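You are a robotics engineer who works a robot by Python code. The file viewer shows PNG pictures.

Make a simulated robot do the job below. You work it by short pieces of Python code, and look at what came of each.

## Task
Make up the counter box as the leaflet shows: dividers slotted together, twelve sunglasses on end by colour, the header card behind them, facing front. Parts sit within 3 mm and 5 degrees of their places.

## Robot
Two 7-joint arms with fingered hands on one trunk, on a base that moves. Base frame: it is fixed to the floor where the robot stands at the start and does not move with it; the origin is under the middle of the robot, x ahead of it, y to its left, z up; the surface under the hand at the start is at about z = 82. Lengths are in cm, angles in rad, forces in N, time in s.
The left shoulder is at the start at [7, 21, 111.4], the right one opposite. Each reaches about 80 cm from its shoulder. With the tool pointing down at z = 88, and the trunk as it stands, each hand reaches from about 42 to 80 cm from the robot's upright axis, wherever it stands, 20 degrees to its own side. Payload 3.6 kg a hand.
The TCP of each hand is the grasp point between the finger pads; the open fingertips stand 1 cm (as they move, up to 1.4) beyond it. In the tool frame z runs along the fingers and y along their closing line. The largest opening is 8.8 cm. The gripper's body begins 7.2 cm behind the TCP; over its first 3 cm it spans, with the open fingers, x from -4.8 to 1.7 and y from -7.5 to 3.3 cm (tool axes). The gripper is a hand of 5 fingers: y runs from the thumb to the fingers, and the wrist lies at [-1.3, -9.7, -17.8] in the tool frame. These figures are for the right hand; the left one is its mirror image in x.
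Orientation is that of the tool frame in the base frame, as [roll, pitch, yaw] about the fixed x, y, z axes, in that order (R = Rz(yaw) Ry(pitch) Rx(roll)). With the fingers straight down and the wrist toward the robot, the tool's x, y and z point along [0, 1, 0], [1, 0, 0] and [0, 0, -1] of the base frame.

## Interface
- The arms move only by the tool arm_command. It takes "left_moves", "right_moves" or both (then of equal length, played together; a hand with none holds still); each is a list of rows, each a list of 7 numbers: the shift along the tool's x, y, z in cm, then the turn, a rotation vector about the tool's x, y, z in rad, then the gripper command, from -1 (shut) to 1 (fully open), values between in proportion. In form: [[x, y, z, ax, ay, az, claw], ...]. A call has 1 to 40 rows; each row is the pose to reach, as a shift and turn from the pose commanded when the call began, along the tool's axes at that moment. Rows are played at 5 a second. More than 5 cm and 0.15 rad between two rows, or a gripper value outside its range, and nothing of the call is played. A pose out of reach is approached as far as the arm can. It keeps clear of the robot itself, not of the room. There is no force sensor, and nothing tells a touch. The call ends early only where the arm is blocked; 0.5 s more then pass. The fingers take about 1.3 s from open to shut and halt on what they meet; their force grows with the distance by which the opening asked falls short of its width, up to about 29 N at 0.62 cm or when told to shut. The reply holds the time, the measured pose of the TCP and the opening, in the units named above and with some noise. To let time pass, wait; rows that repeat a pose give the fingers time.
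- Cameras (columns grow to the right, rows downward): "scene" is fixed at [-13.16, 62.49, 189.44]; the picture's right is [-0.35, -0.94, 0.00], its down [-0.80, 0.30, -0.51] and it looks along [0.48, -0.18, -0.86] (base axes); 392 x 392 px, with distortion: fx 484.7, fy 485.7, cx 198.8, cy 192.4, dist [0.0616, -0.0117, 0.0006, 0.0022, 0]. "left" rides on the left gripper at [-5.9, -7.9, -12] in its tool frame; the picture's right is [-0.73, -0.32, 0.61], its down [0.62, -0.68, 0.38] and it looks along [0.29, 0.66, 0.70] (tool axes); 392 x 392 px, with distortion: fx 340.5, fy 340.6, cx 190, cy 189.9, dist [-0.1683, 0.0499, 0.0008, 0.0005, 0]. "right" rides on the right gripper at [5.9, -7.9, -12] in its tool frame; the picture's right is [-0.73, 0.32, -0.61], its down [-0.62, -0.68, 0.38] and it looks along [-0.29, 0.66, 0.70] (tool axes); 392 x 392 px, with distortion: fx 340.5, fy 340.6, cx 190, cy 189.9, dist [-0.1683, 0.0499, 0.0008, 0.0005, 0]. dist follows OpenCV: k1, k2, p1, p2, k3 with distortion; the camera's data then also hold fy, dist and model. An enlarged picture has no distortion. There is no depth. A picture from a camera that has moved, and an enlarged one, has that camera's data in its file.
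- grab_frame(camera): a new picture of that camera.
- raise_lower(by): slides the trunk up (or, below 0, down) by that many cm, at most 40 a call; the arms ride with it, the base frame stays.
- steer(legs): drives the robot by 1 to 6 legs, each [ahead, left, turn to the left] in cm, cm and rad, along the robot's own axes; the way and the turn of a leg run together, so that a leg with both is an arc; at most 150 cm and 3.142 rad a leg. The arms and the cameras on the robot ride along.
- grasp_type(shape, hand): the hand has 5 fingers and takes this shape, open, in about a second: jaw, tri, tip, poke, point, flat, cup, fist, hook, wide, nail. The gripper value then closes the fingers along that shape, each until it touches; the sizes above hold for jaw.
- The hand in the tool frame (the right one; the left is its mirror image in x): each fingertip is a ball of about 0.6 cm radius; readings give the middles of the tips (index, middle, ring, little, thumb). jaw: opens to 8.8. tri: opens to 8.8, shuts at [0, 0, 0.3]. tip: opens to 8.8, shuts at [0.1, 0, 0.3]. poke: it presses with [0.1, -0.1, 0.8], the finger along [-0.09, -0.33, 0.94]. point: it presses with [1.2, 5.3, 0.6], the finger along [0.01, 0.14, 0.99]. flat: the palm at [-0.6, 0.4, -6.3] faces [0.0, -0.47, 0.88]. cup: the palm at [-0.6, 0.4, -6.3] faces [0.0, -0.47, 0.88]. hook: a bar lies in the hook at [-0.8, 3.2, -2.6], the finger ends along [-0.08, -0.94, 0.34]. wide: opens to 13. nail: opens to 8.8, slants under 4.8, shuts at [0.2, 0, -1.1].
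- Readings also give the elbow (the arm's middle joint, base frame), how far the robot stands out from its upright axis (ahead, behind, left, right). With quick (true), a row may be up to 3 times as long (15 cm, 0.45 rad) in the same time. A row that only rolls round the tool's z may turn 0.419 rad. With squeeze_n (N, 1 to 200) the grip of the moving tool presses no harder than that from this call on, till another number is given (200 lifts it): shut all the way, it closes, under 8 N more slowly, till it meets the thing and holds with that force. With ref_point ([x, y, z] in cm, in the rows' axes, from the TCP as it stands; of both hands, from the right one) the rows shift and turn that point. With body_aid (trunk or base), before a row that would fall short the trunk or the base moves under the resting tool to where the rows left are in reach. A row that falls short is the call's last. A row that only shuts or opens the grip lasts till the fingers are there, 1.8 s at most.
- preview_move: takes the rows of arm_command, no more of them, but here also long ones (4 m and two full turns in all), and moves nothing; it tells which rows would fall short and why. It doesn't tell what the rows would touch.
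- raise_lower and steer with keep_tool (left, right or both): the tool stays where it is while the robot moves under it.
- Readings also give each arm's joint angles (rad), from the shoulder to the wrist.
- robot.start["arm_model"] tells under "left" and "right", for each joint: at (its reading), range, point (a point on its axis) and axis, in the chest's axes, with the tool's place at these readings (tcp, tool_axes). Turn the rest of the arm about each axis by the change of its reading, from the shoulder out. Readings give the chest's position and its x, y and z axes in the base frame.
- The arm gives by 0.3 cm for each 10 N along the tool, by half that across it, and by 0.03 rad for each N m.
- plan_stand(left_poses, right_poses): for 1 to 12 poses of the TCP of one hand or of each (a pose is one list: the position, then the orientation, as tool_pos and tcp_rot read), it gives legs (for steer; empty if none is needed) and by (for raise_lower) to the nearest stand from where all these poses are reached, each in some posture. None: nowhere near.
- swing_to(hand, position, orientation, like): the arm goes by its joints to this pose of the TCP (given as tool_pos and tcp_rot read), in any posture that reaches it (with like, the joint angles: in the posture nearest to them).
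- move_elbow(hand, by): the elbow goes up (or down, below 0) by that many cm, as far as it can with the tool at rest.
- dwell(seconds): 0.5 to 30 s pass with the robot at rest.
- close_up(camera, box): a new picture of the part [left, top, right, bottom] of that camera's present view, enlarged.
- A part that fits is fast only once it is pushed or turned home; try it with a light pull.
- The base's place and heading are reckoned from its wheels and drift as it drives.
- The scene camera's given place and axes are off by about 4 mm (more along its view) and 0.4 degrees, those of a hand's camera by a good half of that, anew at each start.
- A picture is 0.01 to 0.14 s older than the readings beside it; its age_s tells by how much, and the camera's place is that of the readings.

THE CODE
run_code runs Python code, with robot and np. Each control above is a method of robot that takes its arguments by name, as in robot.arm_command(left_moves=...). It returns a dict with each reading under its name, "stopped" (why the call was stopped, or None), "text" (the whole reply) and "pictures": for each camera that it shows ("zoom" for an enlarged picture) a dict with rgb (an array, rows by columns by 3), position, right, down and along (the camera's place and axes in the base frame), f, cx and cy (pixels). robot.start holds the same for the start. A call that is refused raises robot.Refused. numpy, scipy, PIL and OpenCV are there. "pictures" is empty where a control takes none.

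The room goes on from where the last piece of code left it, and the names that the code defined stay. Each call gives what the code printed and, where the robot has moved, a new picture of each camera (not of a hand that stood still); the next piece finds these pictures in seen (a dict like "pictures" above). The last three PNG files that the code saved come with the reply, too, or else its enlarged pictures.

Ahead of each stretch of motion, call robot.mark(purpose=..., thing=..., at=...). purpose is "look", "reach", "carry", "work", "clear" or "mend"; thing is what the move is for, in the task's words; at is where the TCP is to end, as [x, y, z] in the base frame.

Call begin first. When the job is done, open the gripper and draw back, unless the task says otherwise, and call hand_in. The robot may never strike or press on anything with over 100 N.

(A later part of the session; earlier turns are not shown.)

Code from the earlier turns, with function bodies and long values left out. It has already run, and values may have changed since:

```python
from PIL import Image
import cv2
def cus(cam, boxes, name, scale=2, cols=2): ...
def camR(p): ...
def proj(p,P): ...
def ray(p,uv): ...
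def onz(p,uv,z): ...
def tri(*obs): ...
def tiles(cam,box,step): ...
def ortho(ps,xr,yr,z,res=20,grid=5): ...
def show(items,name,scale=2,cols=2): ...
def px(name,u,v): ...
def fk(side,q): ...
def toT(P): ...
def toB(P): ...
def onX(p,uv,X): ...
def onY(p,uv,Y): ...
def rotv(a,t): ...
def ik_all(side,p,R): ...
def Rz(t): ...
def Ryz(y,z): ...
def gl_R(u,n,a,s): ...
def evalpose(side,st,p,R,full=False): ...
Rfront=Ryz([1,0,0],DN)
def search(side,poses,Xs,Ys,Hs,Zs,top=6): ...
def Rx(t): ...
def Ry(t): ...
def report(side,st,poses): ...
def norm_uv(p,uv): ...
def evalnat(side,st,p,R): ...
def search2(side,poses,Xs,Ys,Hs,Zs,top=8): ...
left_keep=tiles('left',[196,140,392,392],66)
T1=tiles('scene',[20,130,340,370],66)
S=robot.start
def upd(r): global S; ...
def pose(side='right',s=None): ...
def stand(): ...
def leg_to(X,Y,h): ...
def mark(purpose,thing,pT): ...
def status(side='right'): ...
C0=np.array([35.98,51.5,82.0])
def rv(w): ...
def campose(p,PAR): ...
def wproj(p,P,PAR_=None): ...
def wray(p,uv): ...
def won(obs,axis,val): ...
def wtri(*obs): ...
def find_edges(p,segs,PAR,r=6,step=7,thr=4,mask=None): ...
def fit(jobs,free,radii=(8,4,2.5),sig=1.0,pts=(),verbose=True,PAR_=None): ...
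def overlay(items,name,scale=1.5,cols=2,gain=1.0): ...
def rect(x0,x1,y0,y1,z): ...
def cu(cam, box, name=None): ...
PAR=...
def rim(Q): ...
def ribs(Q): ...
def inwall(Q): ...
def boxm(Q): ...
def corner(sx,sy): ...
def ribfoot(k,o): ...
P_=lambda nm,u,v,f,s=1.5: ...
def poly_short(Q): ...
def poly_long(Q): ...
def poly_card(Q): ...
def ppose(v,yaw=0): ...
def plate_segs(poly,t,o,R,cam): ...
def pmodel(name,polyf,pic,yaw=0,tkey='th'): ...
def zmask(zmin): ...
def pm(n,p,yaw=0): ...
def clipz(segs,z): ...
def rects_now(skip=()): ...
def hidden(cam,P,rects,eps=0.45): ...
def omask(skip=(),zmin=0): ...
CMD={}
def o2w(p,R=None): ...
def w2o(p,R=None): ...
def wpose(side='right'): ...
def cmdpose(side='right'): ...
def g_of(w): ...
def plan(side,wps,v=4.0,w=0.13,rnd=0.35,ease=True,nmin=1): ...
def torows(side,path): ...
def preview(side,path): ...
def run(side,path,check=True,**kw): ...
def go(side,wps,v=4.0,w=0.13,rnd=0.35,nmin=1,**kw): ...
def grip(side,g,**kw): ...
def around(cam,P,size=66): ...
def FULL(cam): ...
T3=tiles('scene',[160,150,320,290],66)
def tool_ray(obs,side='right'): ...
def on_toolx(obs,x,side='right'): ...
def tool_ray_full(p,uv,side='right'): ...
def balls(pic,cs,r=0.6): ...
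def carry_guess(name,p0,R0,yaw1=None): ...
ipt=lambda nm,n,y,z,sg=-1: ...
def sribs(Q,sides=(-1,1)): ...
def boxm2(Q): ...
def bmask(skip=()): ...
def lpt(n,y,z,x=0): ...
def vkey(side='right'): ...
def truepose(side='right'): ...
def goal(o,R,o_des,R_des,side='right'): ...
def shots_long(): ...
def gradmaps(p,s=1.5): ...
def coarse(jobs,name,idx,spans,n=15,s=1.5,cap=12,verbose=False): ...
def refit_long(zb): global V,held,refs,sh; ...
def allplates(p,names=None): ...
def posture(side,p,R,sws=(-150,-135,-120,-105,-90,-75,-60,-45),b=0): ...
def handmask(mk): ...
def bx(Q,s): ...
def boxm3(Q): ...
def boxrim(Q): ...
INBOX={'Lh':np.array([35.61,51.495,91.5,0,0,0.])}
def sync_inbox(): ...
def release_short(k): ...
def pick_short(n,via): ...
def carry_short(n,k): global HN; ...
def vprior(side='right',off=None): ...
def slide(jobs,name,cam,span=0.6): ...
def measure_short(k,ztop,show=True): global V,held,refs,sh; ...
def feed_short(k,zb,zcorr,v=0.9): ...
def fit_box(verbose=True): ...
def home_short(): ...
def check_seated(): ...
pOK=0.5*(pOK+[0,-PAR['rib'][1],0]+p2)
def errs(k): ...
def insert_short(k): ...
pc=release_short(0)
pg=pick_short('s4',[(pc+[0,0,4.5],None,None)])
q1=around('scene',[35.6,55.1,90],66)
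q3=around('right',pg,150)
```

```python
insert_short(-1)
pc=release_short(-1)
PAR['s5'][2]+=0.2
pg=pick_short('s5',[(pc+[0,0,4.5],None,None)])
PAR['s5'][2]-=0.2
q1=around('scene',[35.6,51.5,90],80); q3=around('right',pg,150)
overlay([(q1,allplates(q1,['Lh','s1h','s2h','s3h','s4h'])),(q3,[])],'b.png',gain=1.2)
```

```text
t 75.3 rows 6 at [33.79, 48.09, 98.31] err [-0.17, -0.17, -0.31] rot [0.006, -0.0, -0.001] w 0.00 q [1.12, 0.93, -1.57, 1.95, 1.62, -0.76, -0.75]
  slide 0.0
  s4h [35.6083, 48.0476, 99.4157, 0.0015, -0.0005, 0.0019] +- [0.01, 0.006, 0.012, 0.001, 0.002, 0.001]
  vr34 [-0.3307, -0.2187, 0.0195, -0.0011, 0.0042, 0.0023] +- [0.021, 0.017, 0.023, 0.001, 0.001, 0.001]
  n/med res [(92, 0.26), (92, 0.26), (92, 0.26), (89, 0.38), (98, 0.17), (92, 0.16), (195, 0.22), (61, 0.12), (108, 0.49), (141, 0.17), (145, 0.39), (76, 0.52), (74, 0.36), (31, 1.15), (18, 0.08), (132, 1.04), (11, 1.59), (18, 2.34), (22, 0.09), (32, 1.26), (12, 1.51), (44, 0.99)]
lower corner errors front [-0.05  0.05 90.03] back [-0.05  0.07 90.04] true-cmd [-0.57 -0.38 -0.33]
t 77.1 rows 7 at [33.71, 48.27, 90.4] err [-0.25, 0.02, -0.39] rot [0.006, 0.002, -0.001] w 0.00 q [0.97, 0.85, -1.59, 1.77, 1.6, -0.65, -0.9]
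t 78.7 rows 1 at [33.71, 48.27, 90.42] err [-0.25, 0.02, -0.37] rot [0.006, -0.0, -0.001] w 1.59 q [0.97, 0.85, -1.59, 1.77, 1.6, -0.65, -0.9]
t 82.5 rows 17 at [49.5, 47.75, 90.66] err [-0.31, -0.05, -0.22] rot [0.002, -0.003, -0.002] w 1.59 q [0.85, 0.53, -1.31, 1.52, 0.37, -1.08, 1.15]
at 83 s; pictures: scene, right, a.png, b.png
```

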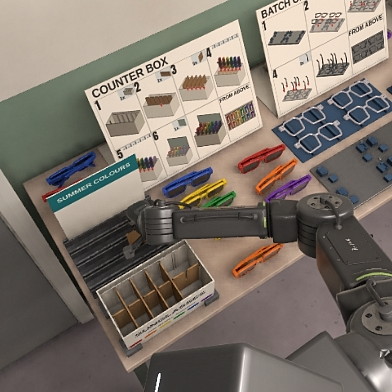

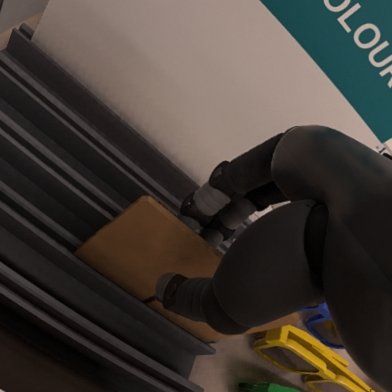

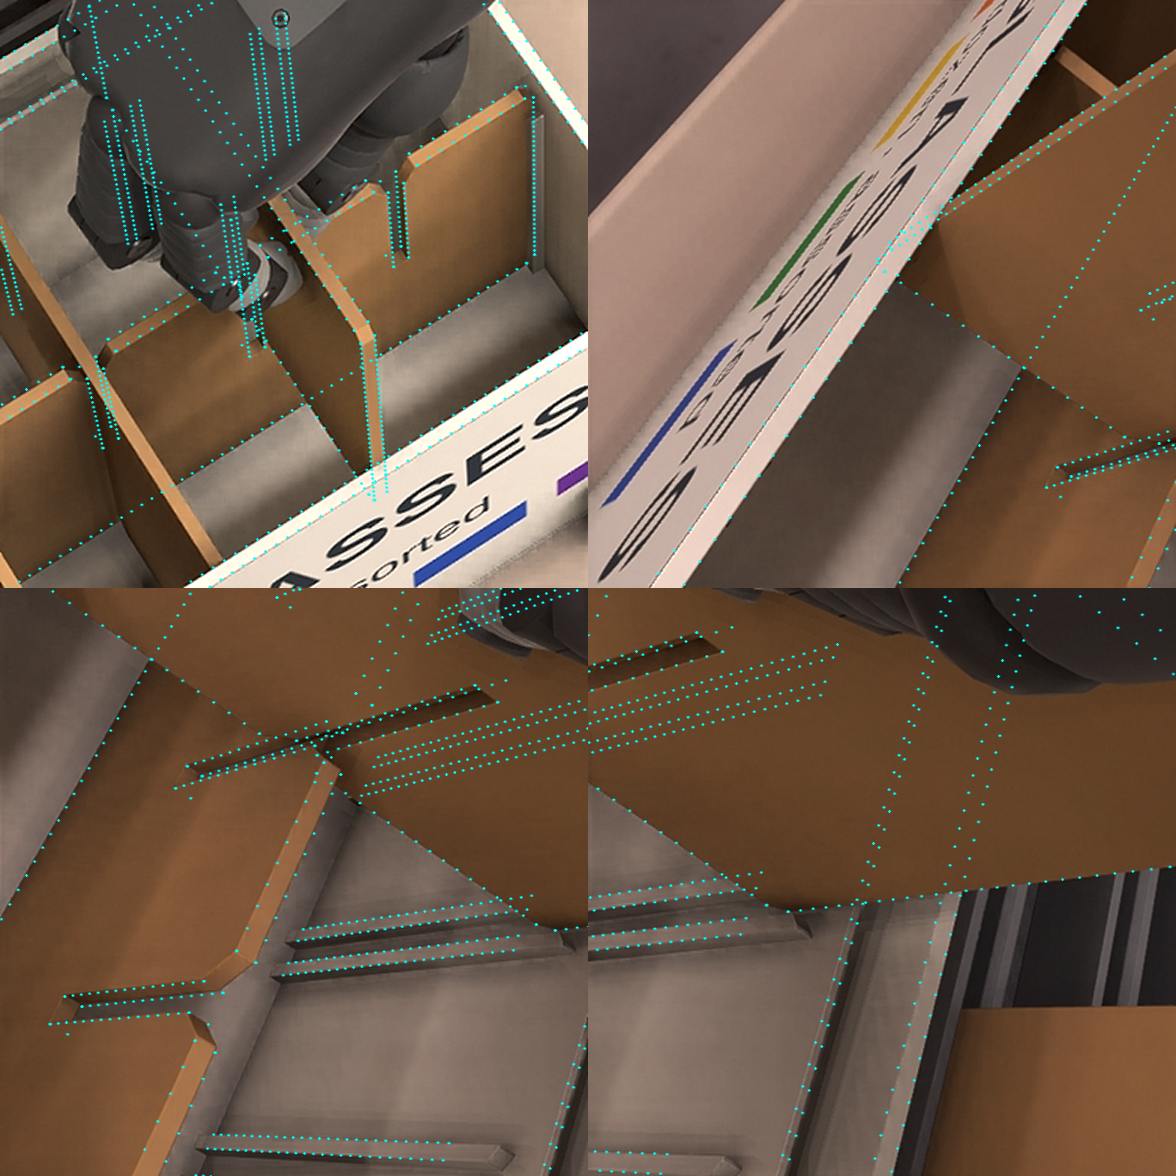

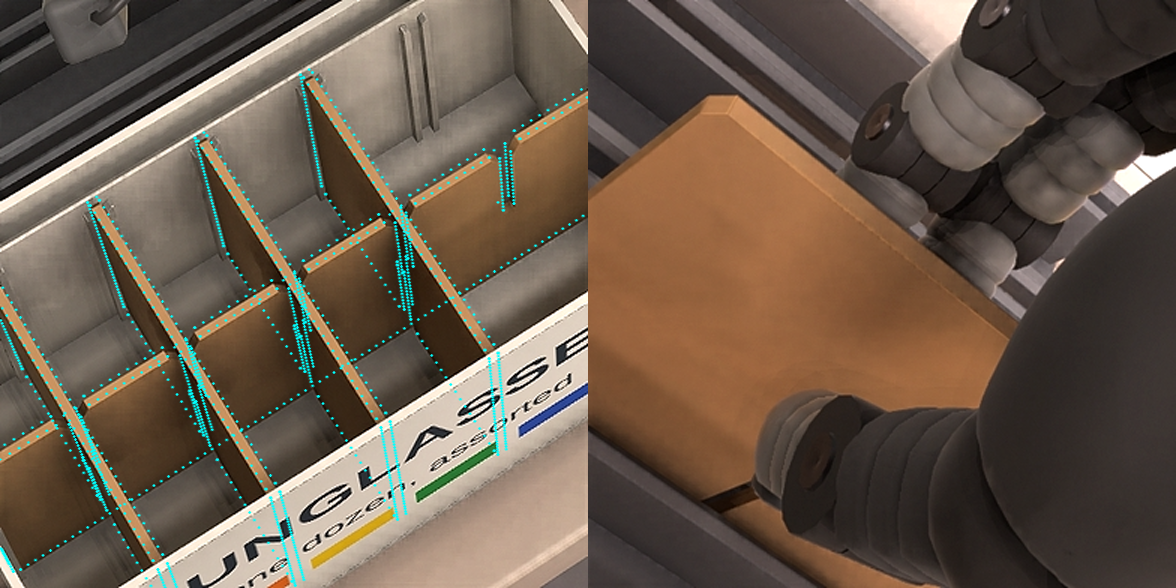

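```python
pOK=pOK+[0,0,0.2]
carry_short('s5',-2)
qs=fit_box(); measure_short(-2,102.0)
```

```text
t 84.1 rows 1 at [49.53, 47.76, 90.61] err [-0.28, -0.04, -0.27] rot [0.002, -0.005, -0.002] w 0.01 q [0.85, 0.52, -1.31, 1.52, 0.37, -1.08, 1.15]
t 88.0 rows 17 at [33.87, 44.51, 101.11] err [-0.13, -0.19, -0.26] rot [0.004, -0.004, 0.002] w 0.01 q [0.98, 1.03, -1.31, 1.96, 1.73, -0.92, -0.9]
  bp [-0.0273, 0.0782, -0.0032] +- [0.004, 0.004, 0.001]
  n/med res [(146, 0.23), (137, 0.35), (140, 0.08), (86, 0.1), (128, 0.46)]
  slide 0.0
  s5h [35.6745, 44.2362, 101.9949, -0.0052, 0.0331, 0.007] +- [0.012, 0.006, 0.011, 0.001, 0.001, 0.001]
  vr39 [-0.2572, -0.2029, 0.012, -0.0021, -0.0016, 0.0012] +- [0.026, 0.015, 0.023, 0.001, 0.001, 0.001]
  n/med res [(114, 0.33), (114, 0.33), (114, 0.33), (109, 0.22), (108, 0.09), (88, 0.11), (157, 0.17), (68, 0.25), (113, 0.26), (207, 0.17), (73, 0.7), (57, 0.3), (110, 0.12), (14, 0.38), (38, 1.05), (19, 0.16), (70, 0.88), (14, 0.24), (41, 1.37), (28, 0.12), (26, 0.42), (33, 0.97)]
lower corner errors front [-0.19 -0.26 92.79] back [-0.2  -0.15 92.45] true-cmd [-0.37 -0.41 -0.26]
at 88 s; pictures: scene, right, a.png
```

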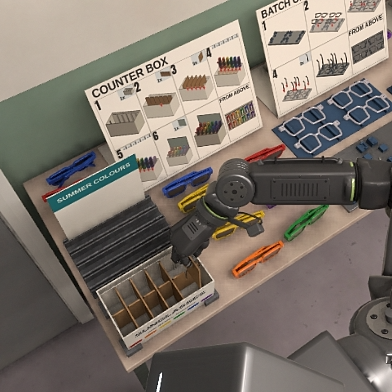

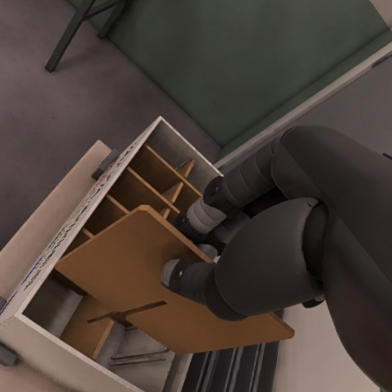

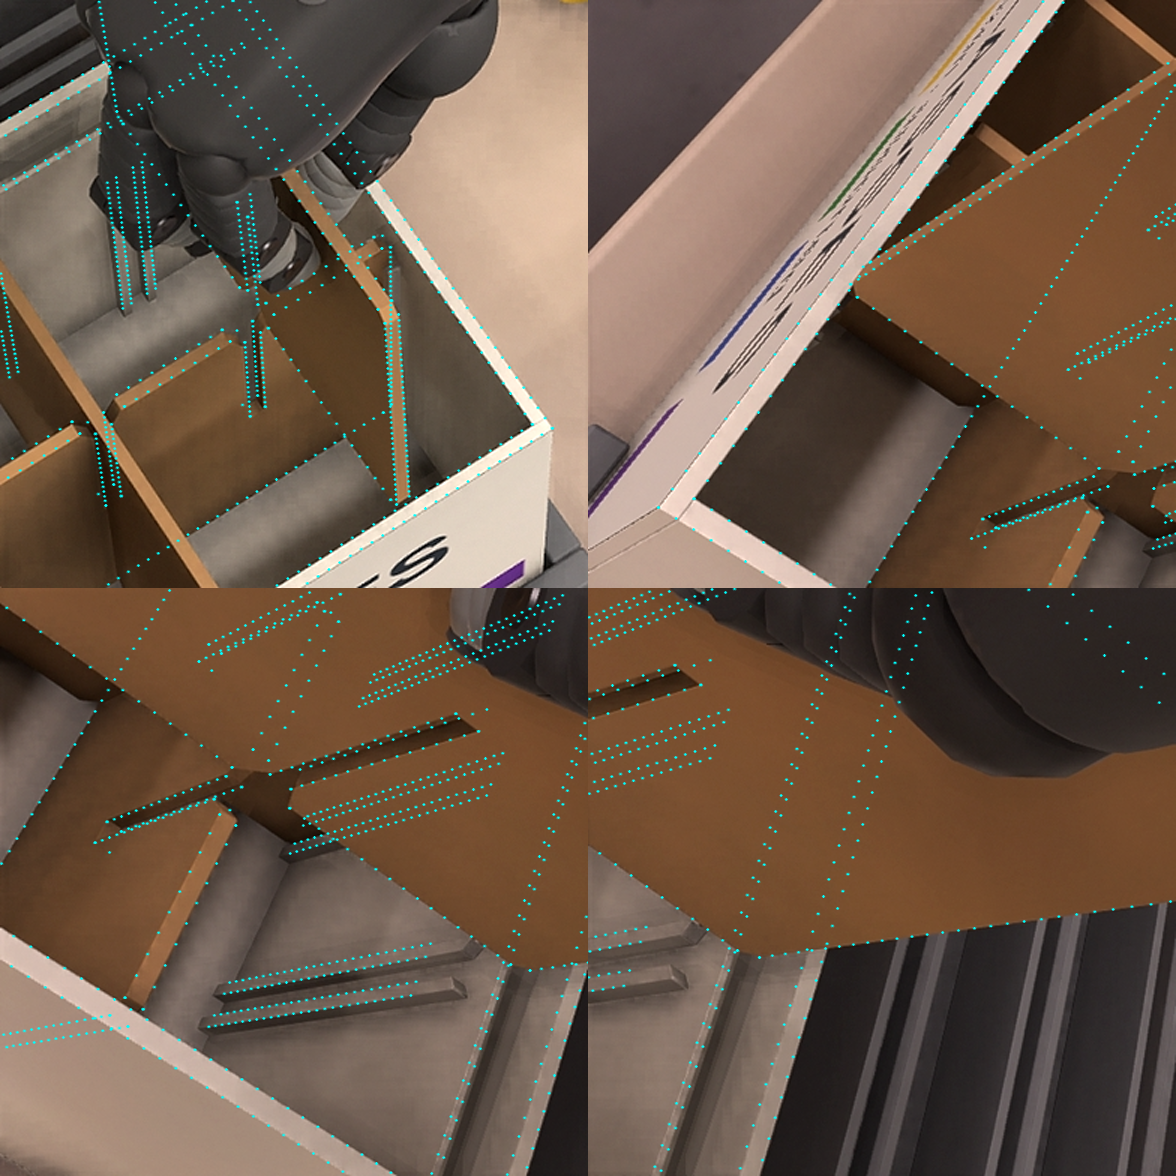

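```python
insert_short(-2)
OPEN=g_of(1.15)
pc=release_short(-2)
T4=tiles('scene',[160,140,340,290],66)
q0=FULL('right'); q1=around('scene',[35.6,47,90],66)
overlay([(q0,[]),(q1,allplates(q1,['Lh','s3h','s4h','s5h']))],'b.png',gain=1.2)
```

```text
t 89.3 rows 5 at [33.69, 44.85, 98.51] err [-0.22, -0.03, -0.18] rot [0.005, 0.001, 0.0] w 0.01 q [0.92, 1.01, -1.33, 1.93, 1.68, -0.85, -0.93]
  slide 0.07499999999999996
  s5h [35.5554, 44.498, 99.396, -0.006, 0.005, -0.0035] +- [0.011, 0.006, 0.01, 0.001, 0.002, 0.001]
  vr40 [-0.2894, -0.1649, 0.018, 0.0009, 0.0016, 0.0014] +- [0.025, 0.013, 0.024, 0.001, 0.001, 0.001]
  n/med res [(103, 0.17), (103, 0.17), (103, 0.17), (87, 0.33), (102, 0.1), (90, 0.09), (149, 0.31), (68, 0.14), (105, 0.32), (186, 0.11), (101, 0.65), (60, 0.4), (92, 0.17), (20, 0.26), (37, 1.26), (77, 0.87), (21, 0.29), (13, 1.78), (53, 0.15)]
lower corner errors front [-0.05  0.05 90.04] back [-0.05  0.05 89.99] true-cmd [-0.54 -0.18 -0.16]
t 91.1 rows 7 at [33.71, 44.77, 90.66] err [-0.2, -0.11, -0.21] rot [0.005, 0.001, 0.0] w 0.01 q [0.82, 0.92, -1.39, 1.75, 1.69, -0.74, -1.09]
t 92.7 rows 1 at [33.71, 44.76, 90.66] err [-0.2, -0.12, -0.21] rot [0.005, 0.001, 0.0] w 1.09 q [0.82, 0.93, -1.39, 1.75, 1.68, -0.74, -1.09]
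at 93 s; pictures: scene, right, a.png, b.png
```

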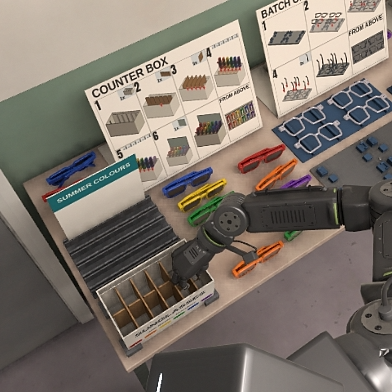

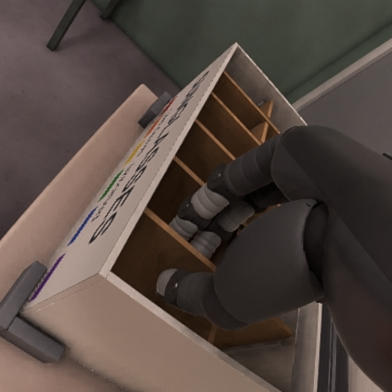

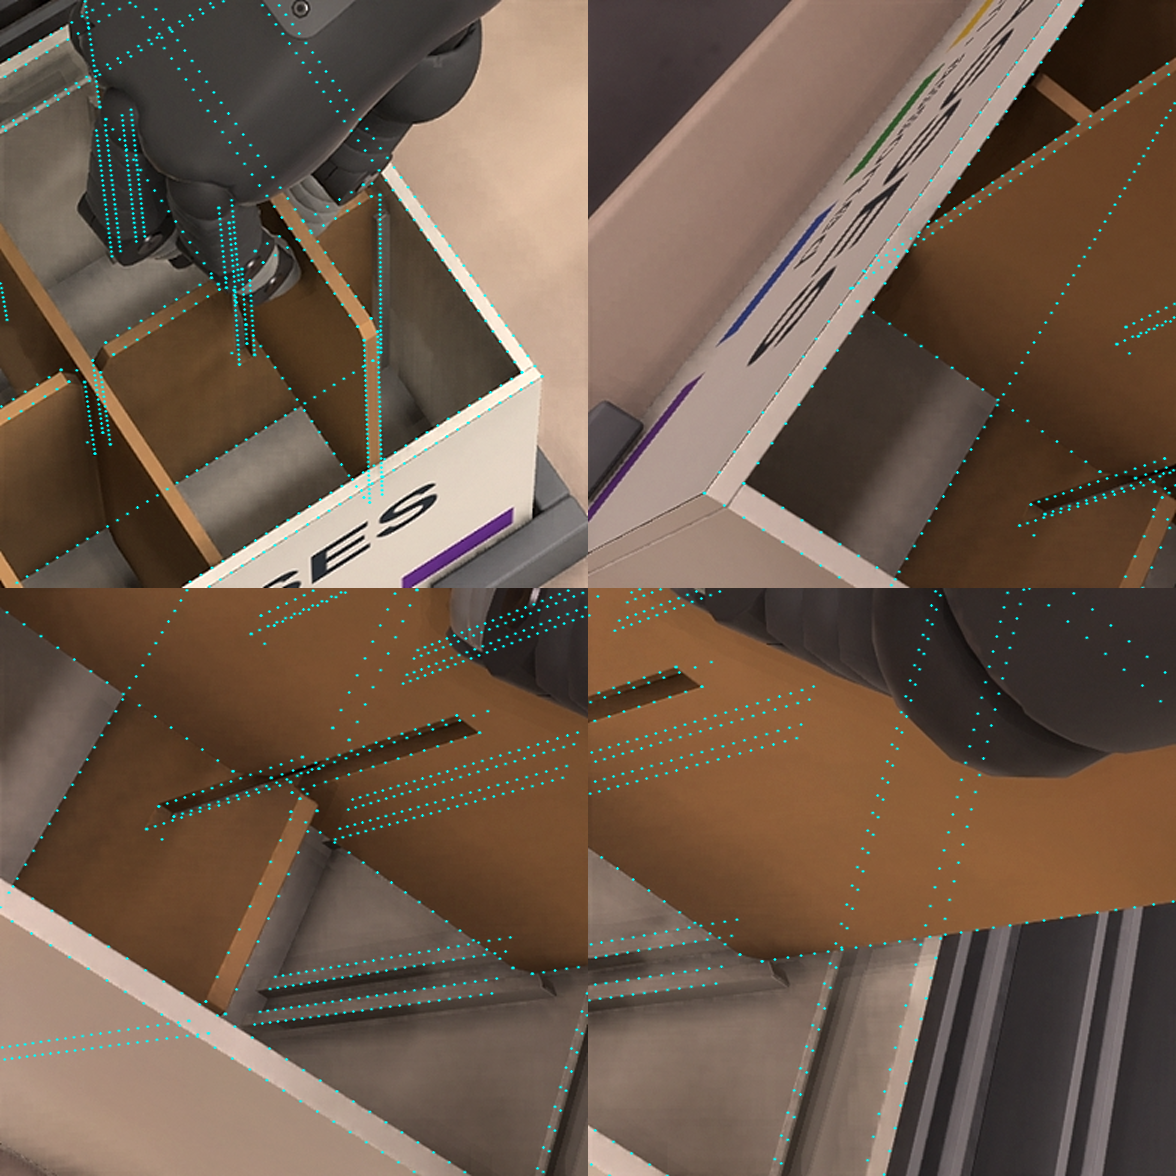

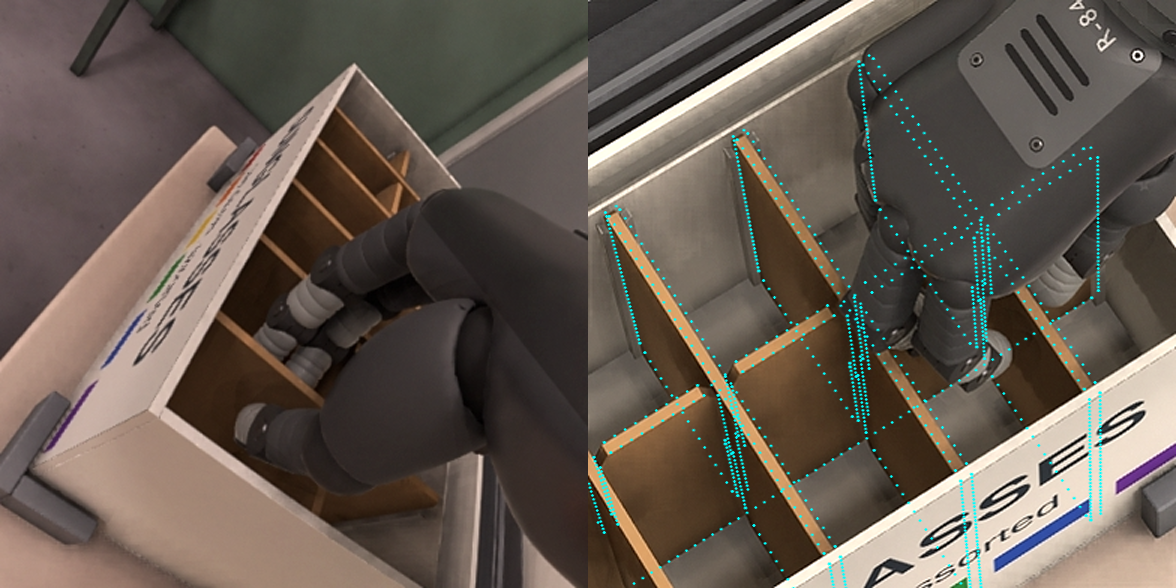

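```python
g1=around('scene',[58,35,85],36); g2=around('scene',[58,23,85],36)
def best(ps,P):
    d=[np.abs(wproj(p,P)[0]-196).max() for p in ps]; return ps[int(np.argmin(d))]
l1_=best(left_keep,[58,35,85]); l2_=best(left_keep,[58,24,85]); l3_=best(left_keep,[52.5,35,85]); l4_=best(left_keep,[52.5,23,85])
overlay([(g1,[]),(g2,[]),(l1_,[]),(l2_,[])],'a.png',gain=1.5)
g3=around('scene',[52.5,34,85],36); g4=around('scene',[52.5,22,85],36)
overlay([(g3,[]),(g4,[]),(l3_,[]),(l4_,[])],'b.png',gain=1.3)
```

```text
at 93 s; pictures: a.png, b.png
```

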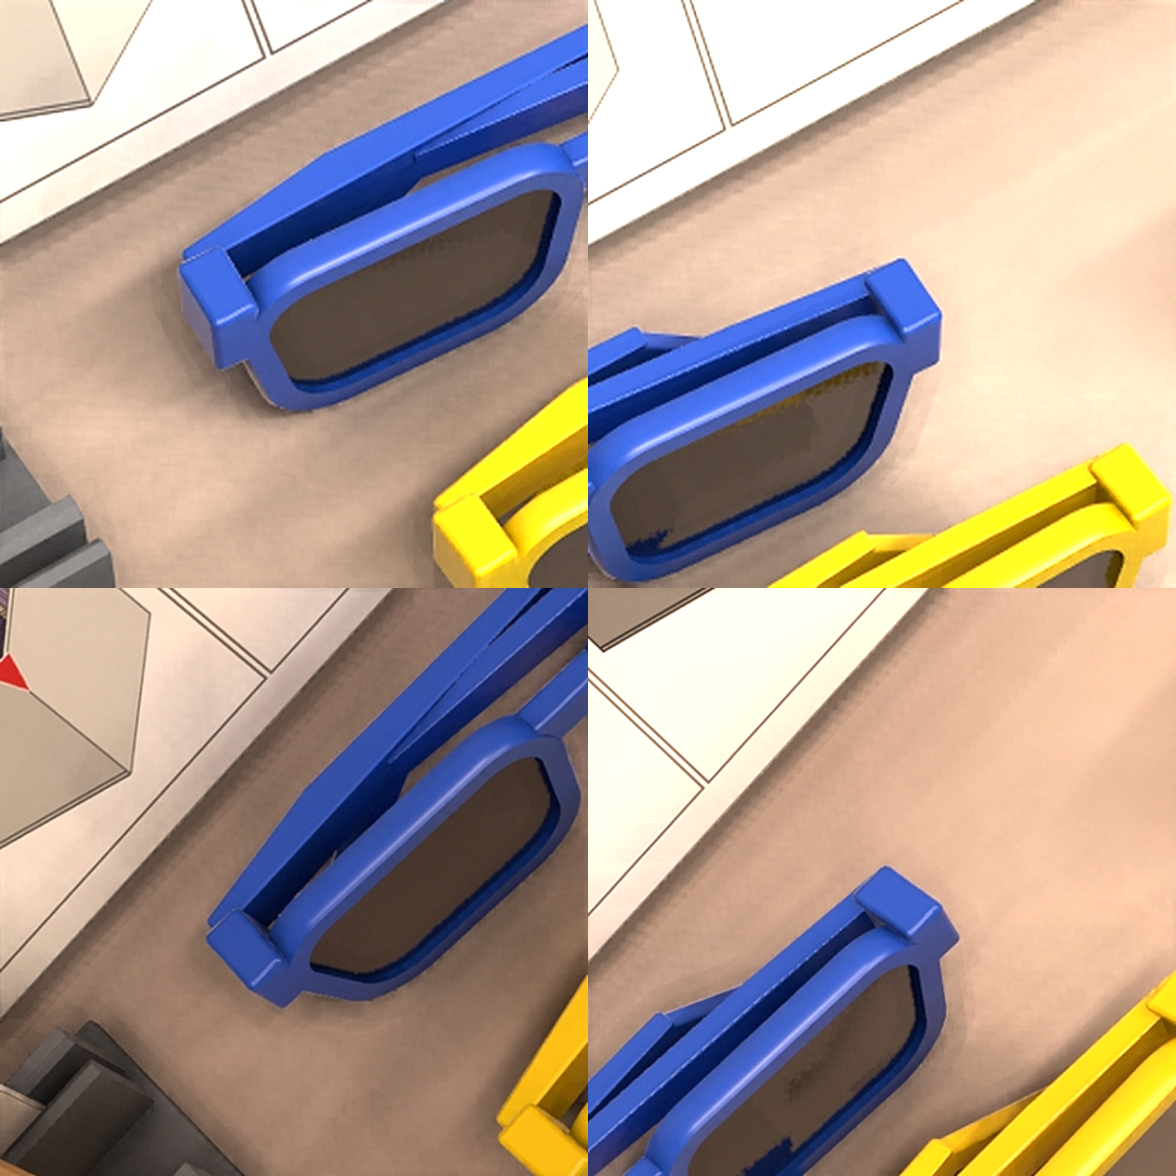

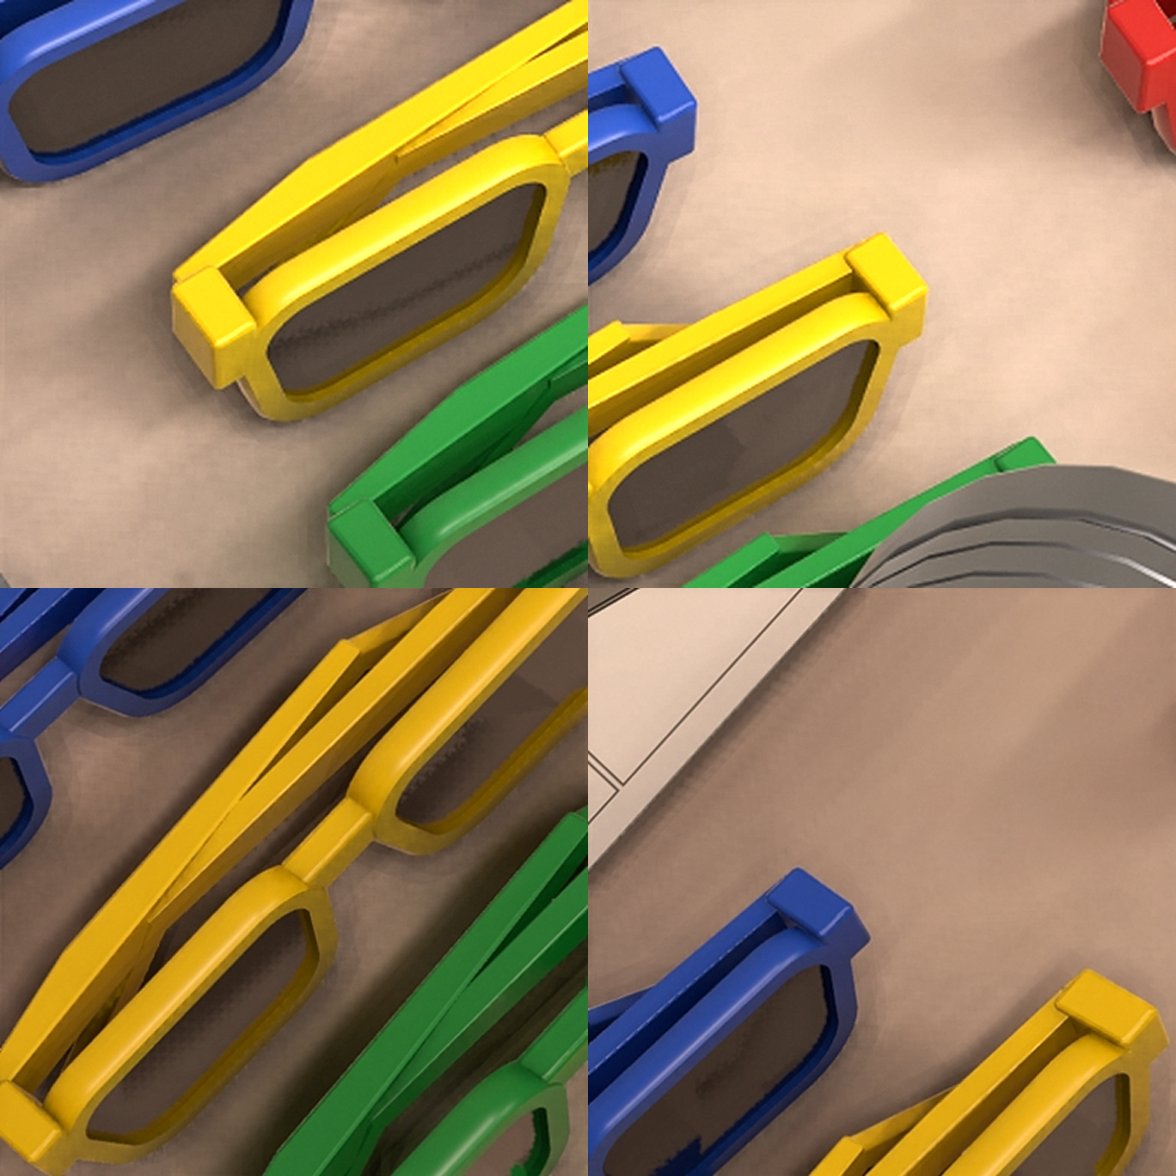

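```python
A=lambda u,v:px('a.png',u,v); B=lambda u,v:px('b.png',u,v)
pp={}
for nm,o in [('L top front outer',(A(214,329),A(250,984))),('L top front inner',(A(255,307),A(282,958))),('L top back outer',(A(181,263),A(208,936))),('L top back inner',(A(219,247),A(241,909))),('L bot front outer',(A(220,371),A(283,1008))),
             ('R top front outer',(A(940,310),A(940,909))),('R top back outer',(A(904,259),A(888,867))),('R top back inner',(A(866,276),A(857,898))),('R bot front outer',(A(939,362),A(959,937))),('R top front inner',(A(902,332),A(912,941))),
             ('temple root back',(A(185,251),A(209,922))),('temple kink back',(A(322,154),A(304,793))),('temple bend',(A(637,329),A(662,1014))),('inner bend',(A(415,158),A(388,762))),('bridge',(A(575,165),A(535,732)))]:
    P,e=wtri(*o); pp[nm]=P; print(nm,P,e)
a=pp['L top front outer']; b=pp['R top front outer']; ey=(a-b)/np.linalg.norm(a-b); ez=np.array([0,0,1.]); ex=np.cross(ey,ez); ex/=np.linalg.norm(ex); og=(a+b)/2
print(np.linalg.norm(a-b),og,ey)
for nm,P in pp.items(): print(nm,np.array([ex,ey,ez])@(P-og))
# lens outline on the front plane
def onplane(obs,o,n): 
    c,d=wray(*obs); return c+d*((o-c)@n)/(d@n)
for uv in [(275,335),(285,308),(305,290),(525,194),(550,191),(559,203),(545,265),(535,285),(515,302),(325,390),(303,391),(292,378)]:
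    print('lens',np.array([ex,ey,ez])@(onplane(A(*uv),og,ex)-og))
for uv in [(275,402),(300,411),(330,402),(520,316),(548,293),(562,265),(583,185)]:
    print('outer',np.array([ex,ey,ez])@(onplane(A(*uv),og,ex)-og))
```

```text
L top front outer [57.84 36.66 85.62] [0.045, 0.045]
L top front inner [57.71 35.97 85.77] [0.006, 0.006]
L top back outer [58.9  36.55 85.92] [0.013, 0.013]
L top back inner [58.93 35.86 85.7 ] [0.03, 0.03]
L bot front outer [57.75 36.68 84.46] [0.011, 0.011]
R top front outer [56.4  23.   86.35] [0.036, 0.036]
R top back outer [57.8  22.73 85.84] [0.011, 0.011]
R top back inner [57.77 23.47 86.  ] [0.024, 0.024]
R bot front outer [56.73 22.78 84.34] [0.02, 0.02]
R top front inner [56.51 23.62 86.09] [0.047, 0.047]
temple root back [59.08 36.37 85.87] [0.009, 0.009]
temple kink back [59.41 33.7  85.86] [0.014, 0.014]
temple bend [59.23 26.82 85.47] [0.009, 0.009]
inner bend [58.87 32.4  85.4 ] [0.031, 0.031]
bridge [57.16 30.52 85.76] [0.006, 0.006]
13.759786544450654 [57.12 29.83 85.99] [ 0.11  0.99 -0.05]
L top front outer [ 0.    6.88 -0.36]
L top front inner [-0.06  6.18 -0.22]
L top back outer [ 1.06  6.86 -0.06]
L top back inner [ 1.16  6.19 -0.29]
L bot front outer [-0.1   6.95 -1.53]
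R top front outer [ 0.   -6.88  0.36]
R top back outer [ 1.43 -6.97 -0.15]
R top back inner [ 1.31 -6.25  0.01]
R bot front outer [ 0.35 -6.95 -1.65]
R top front inner [ 0.05 -6.24  0.1 ]
temple root back [ 1.26  6.71 -0.12]
temple kink back [ 1.88  4.09 -0.13]
temple bend [ 2.42 -2.74 -0.52]
inner bend [ 1.47  2.77 -0.59]
bridge [-0.03  0.7  -0.22]
lens [ 0.    5.94 -1.38]
lens [-0.    5.7  -0.74]
lens [-0.    5.33 -0.48]
lens [-0.    1.57 -0.49]
lens [ 0.    1.16 -0.72]
lens [ 0.    1.04 -1.18]
lens [ 0.    1.42 -2.8 ]
lens [-0.    1.63 -3.26]
lens [ 0.    2.01 -3.51]
lens [ 0.    5.33 -3.63]
lens [ 0.    5.69 -3.37]
lens [-0.    5.82 -2.84]
outer [-0.    6.17 -3.33]
outer [ 0.    5.8  -3.92]
outer [ 0.    5.29 -4.05]
outer [ 0.    1.96 -3.99]
outer [ 0.    1.44 -3.67]
outer [-0.    1.14 -3.03]
outer [ 0.    0.61 -0.96]
at 93 s; pictures: none, as the robot has not moved
```

```python
def wortho(ps,xr,yr,z,res=20,grid=2):
    xs=np.arange(xr[1],xr[0],-1/res); ys=np.arange(yr[1],yr[0],-1/res)
    X,Y=np.meshgrid(xs,ys,indexing='ij'); P=np.stack([X.ravel(),Y.ravel(),np.full(X.size,z)],1)
    out=np.zeros(X.shape+(3,),np.uint8)
    for p in ps:
        uv=wproj(p,P).astype(np.float32); u=uv[:,0].reshape(X.shape); v=uv[:,1].reshape(X.shape)
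        m=(u>1)&(u<390)&(v>1)&(v<390); im=cv2.remap(p['rgb'],u,v,cv2.INTER_LINEAR); out[m]=im[m]
    for x in np.arange(np.ceil(xr[0]/grid)*grid,xr[1],grid):
        r=int(round((xr[1]-x)*res)); cv2.putText(out,'%g'%x,(2,r+4),0,0.4,(255,255,0),1)
        for y in np.arange(np.ceil(yr[0]/grid)*grid,yr[1],grid):
            cv2.circle(out,(int(round((yr[1]-y)*res)),r),1,(0,255,255),-1)
    for y in np.arange(np.ceil(yr[0]/grid)*grid,yr[1],grid):
        cv2.putText(out,'%g'%y,(int(round((yr[1]-y)*res))-8,12),0,0.4,(255,255,0),1)
    return out
Image.fromarray(wortho(T1,[24,64],[0,42],85.85,25)).save('a.png')
Image.fromarray(wortho(T3,[24,64],[0,42],85.85,25)).save('b.png')
Image.fromarray(wortho(T1,[58,86],[36,68],85.85,25)).save('c.png')
```

```text
at 93 s; pictures: a.png, b.png, c.png
```

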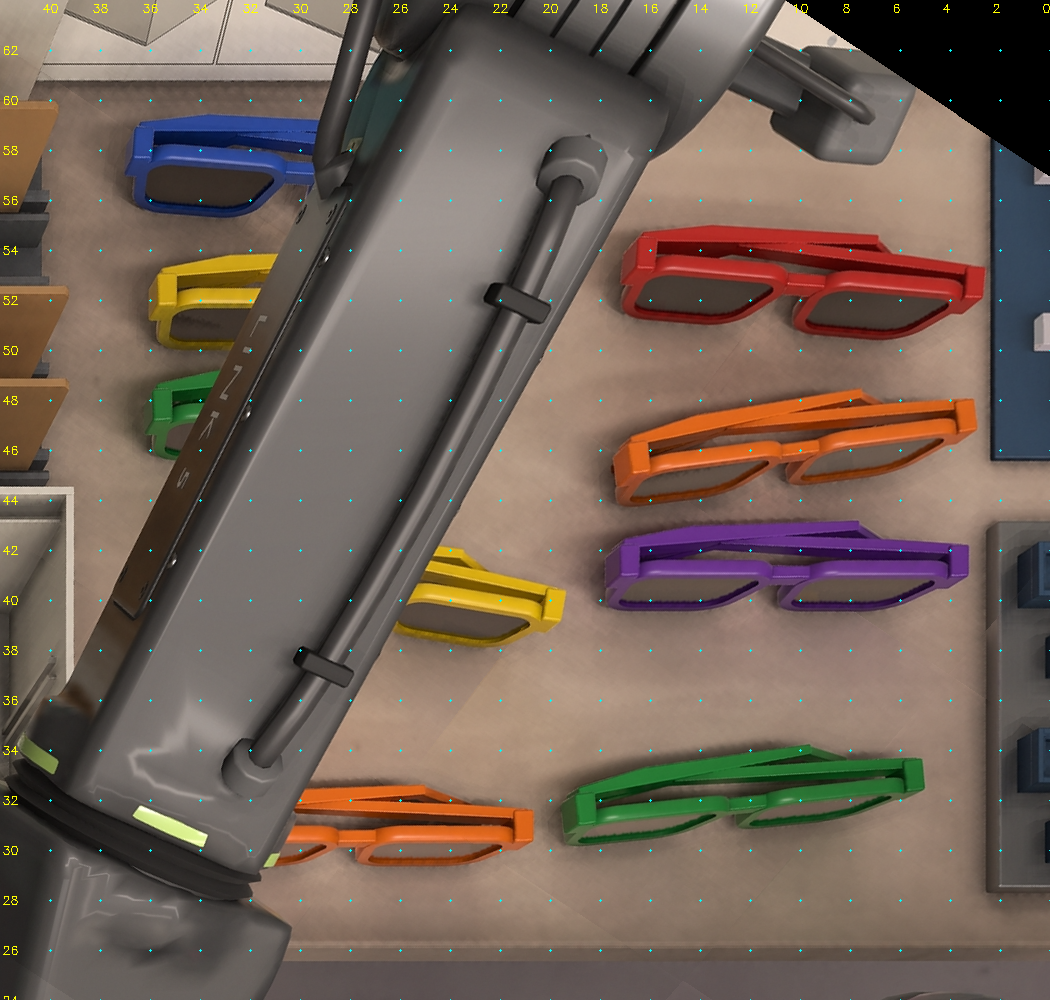

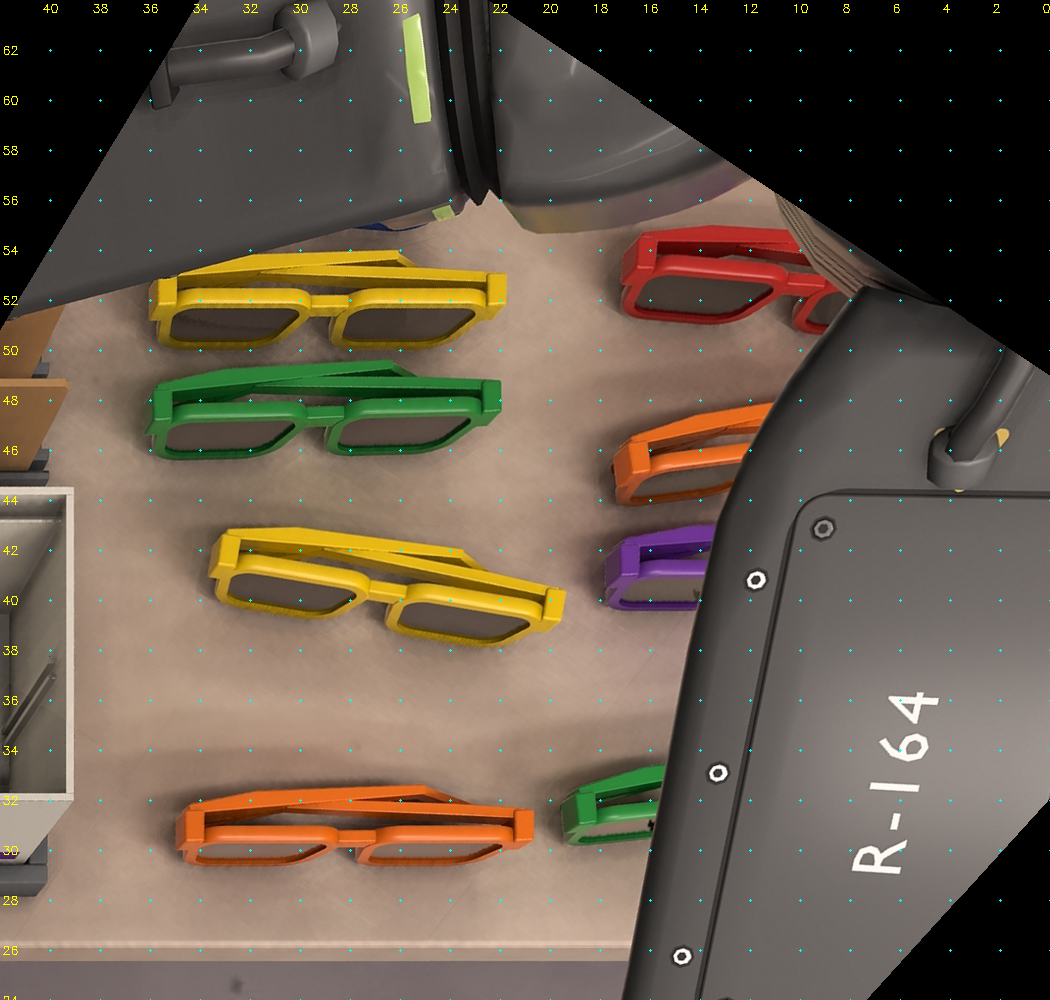

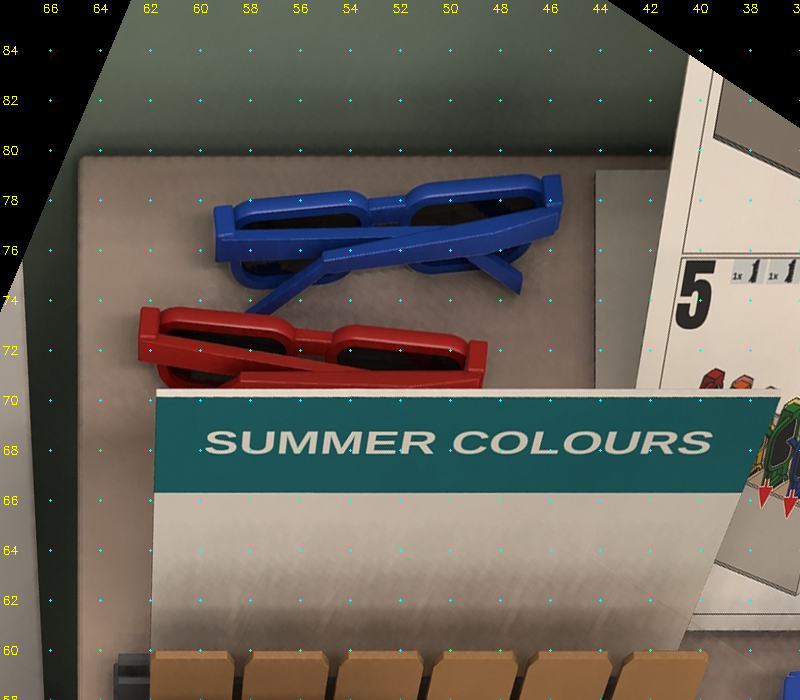

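```python
GL={}
def setg(n,L,R):
    L=np.array(L);R=np.array(R); c=(L+R)/2; d=L-R; GL[n]=np.array([c[0],c[1],np.arctan2(-d[0],d[1])])
setg('red1',(53.4,16.6),(52.1,2.68)); setg('orange2',(45.0,16.9),(46.8,2.96)); setg('purple2',(41.1,17.25),(41.0,3.3)); setg('green2',(31.05,18.9),(32.5,5.05))
setg('orange1',(30.4,34.5),(30.4,20.65)); setg('yellow2',(41.5,33.2),(39.2,19.5)); setg('green1',(47.25,35.8),(47.65,21.9)); setg('yellow1',(51.75,35.7),(51.9,21.75)); setg('blue1',(57.8,36.66),(56.55,22.8))
setg('blueB',(79.0,45.55),(77.7,59.45)); setg('redB',(72.35,48.55),(73.75,62.4))
ZG=85.85; PINCH=np.array([0.78,6.35,-0.75])
def gpose(n): return np.array([GL[n][0],GL[n][1],ZG]),Rz(GL[n][2])
def pickpose(n,a0=15,yaw=2):
    o,R=gpose(n); Rt=R@Rz(np.radians(yaw))@gl_R([0,0,1],[-1,0,0],np.radians(a0),-1)
    return o+R@PINCH-Rt@np.array([0.1,0,0.3]),Rt
for n in GL:
    if n[-1]=='B': continue
    p,R=pickpose(n); print(n,p,round(evalnat('right',stand(),*w2o(p,R)),2),round(evalnat('right',stand(),*w2o(p+[0,-3,15],R)),2))
p,R=pickpose('red1'); pc,Rc,_=cmdpose()
path=plan('right',[(pc+[0,0,5],None,None),((pc+p)/2*[1,1,0]+[0,0,98],Rz(np.pi/4)@Rfront,None),(p-R[:,2]*9,R,None)],v=[3,4,4],w=0.145)
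print(len(path),preview('right',path+[(p,R,0)]))
```

```text
red1 [54.12 15.87 85.42] 0.61 0.71
orange2 [45.86 16.31 85.42] 0.95 0.77
purple2 [41.88 16.6  85.42] 0.81 0.67
green2 [31.89 18.35 85.42] 0.67 0.36
orange1 [31.18 33.91 85.42] 0.21 0.09
yellow2 [42.17 32.46 85.42] 0.36 0.27
green1 [48.05 35.2  85.42] 0.55 0.42
yellow1 [52.54 35.06 85.42] 0.62 0.48
blue1 [58.52 35.97 85.42] 0.5 0.5
15 every row is in reach
at 93 s; pictures: scene
```

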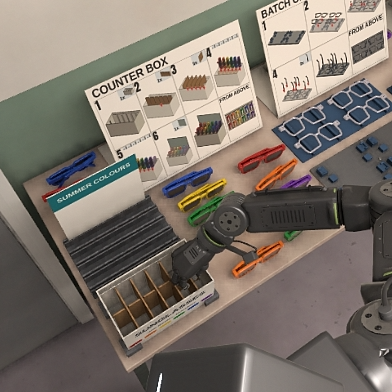

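```python
mark('reach','red sunglasses',p)
run('right',path)
upd(robot.grasp_type(shape='tip',hand='right')); print(S['right_fingertips'],S['right_width'])
CMD['right']=(*CMD['right'][:2],1.0)
T5=tiles('scene',[85,225,225,365],66); fit_box()
V=vkey(); PAR[V]=vprior(off=np.array([-.2,-.1,-.15]))
o,Rg=gpose('red1')
h1=around('right',o+Rg@[0,4.5,-2],100); h2=around('right',o+Rg@[0,-3,-2],100); h3=around('right',gpose('orange2')[0]+[0,4,-2],100); h4=around('scene',[35.6,51.5,90],120)
overlay([(h1,[]),(h2,[]),(h3,[]),(h4,allplates(h4,list(INBOX))[::3])],'a.png',gain=1.4)
```

```text
t 96.3 rows 15 at [53.97, 18.08, 93.88] err [-0.28, -0.12, -0.23] rot [0.007, -0.003, -0.003] w 1.09 q [0.96, 0.9, -1.28, 1.26, 0.65, -0.82, 0.66]
[[0.06, 4.62, 0.28], [-0.71, -0.25, -3.86], [-2.02, -0.6, -4.62], [-3.08, -0.68, -5.23], [-0.01, -4.91, 0.13]] 8.39
  bp [-0.0102, 0.0826, -0.0025] +- [0.004, 0.004, 0.001]
  n/med res [(146, 0.21), (138, 0.24), (140, 0.08), (153, 0.1), (128, 0.44)]
at 97 s; pictures: scene, right, a.png
```

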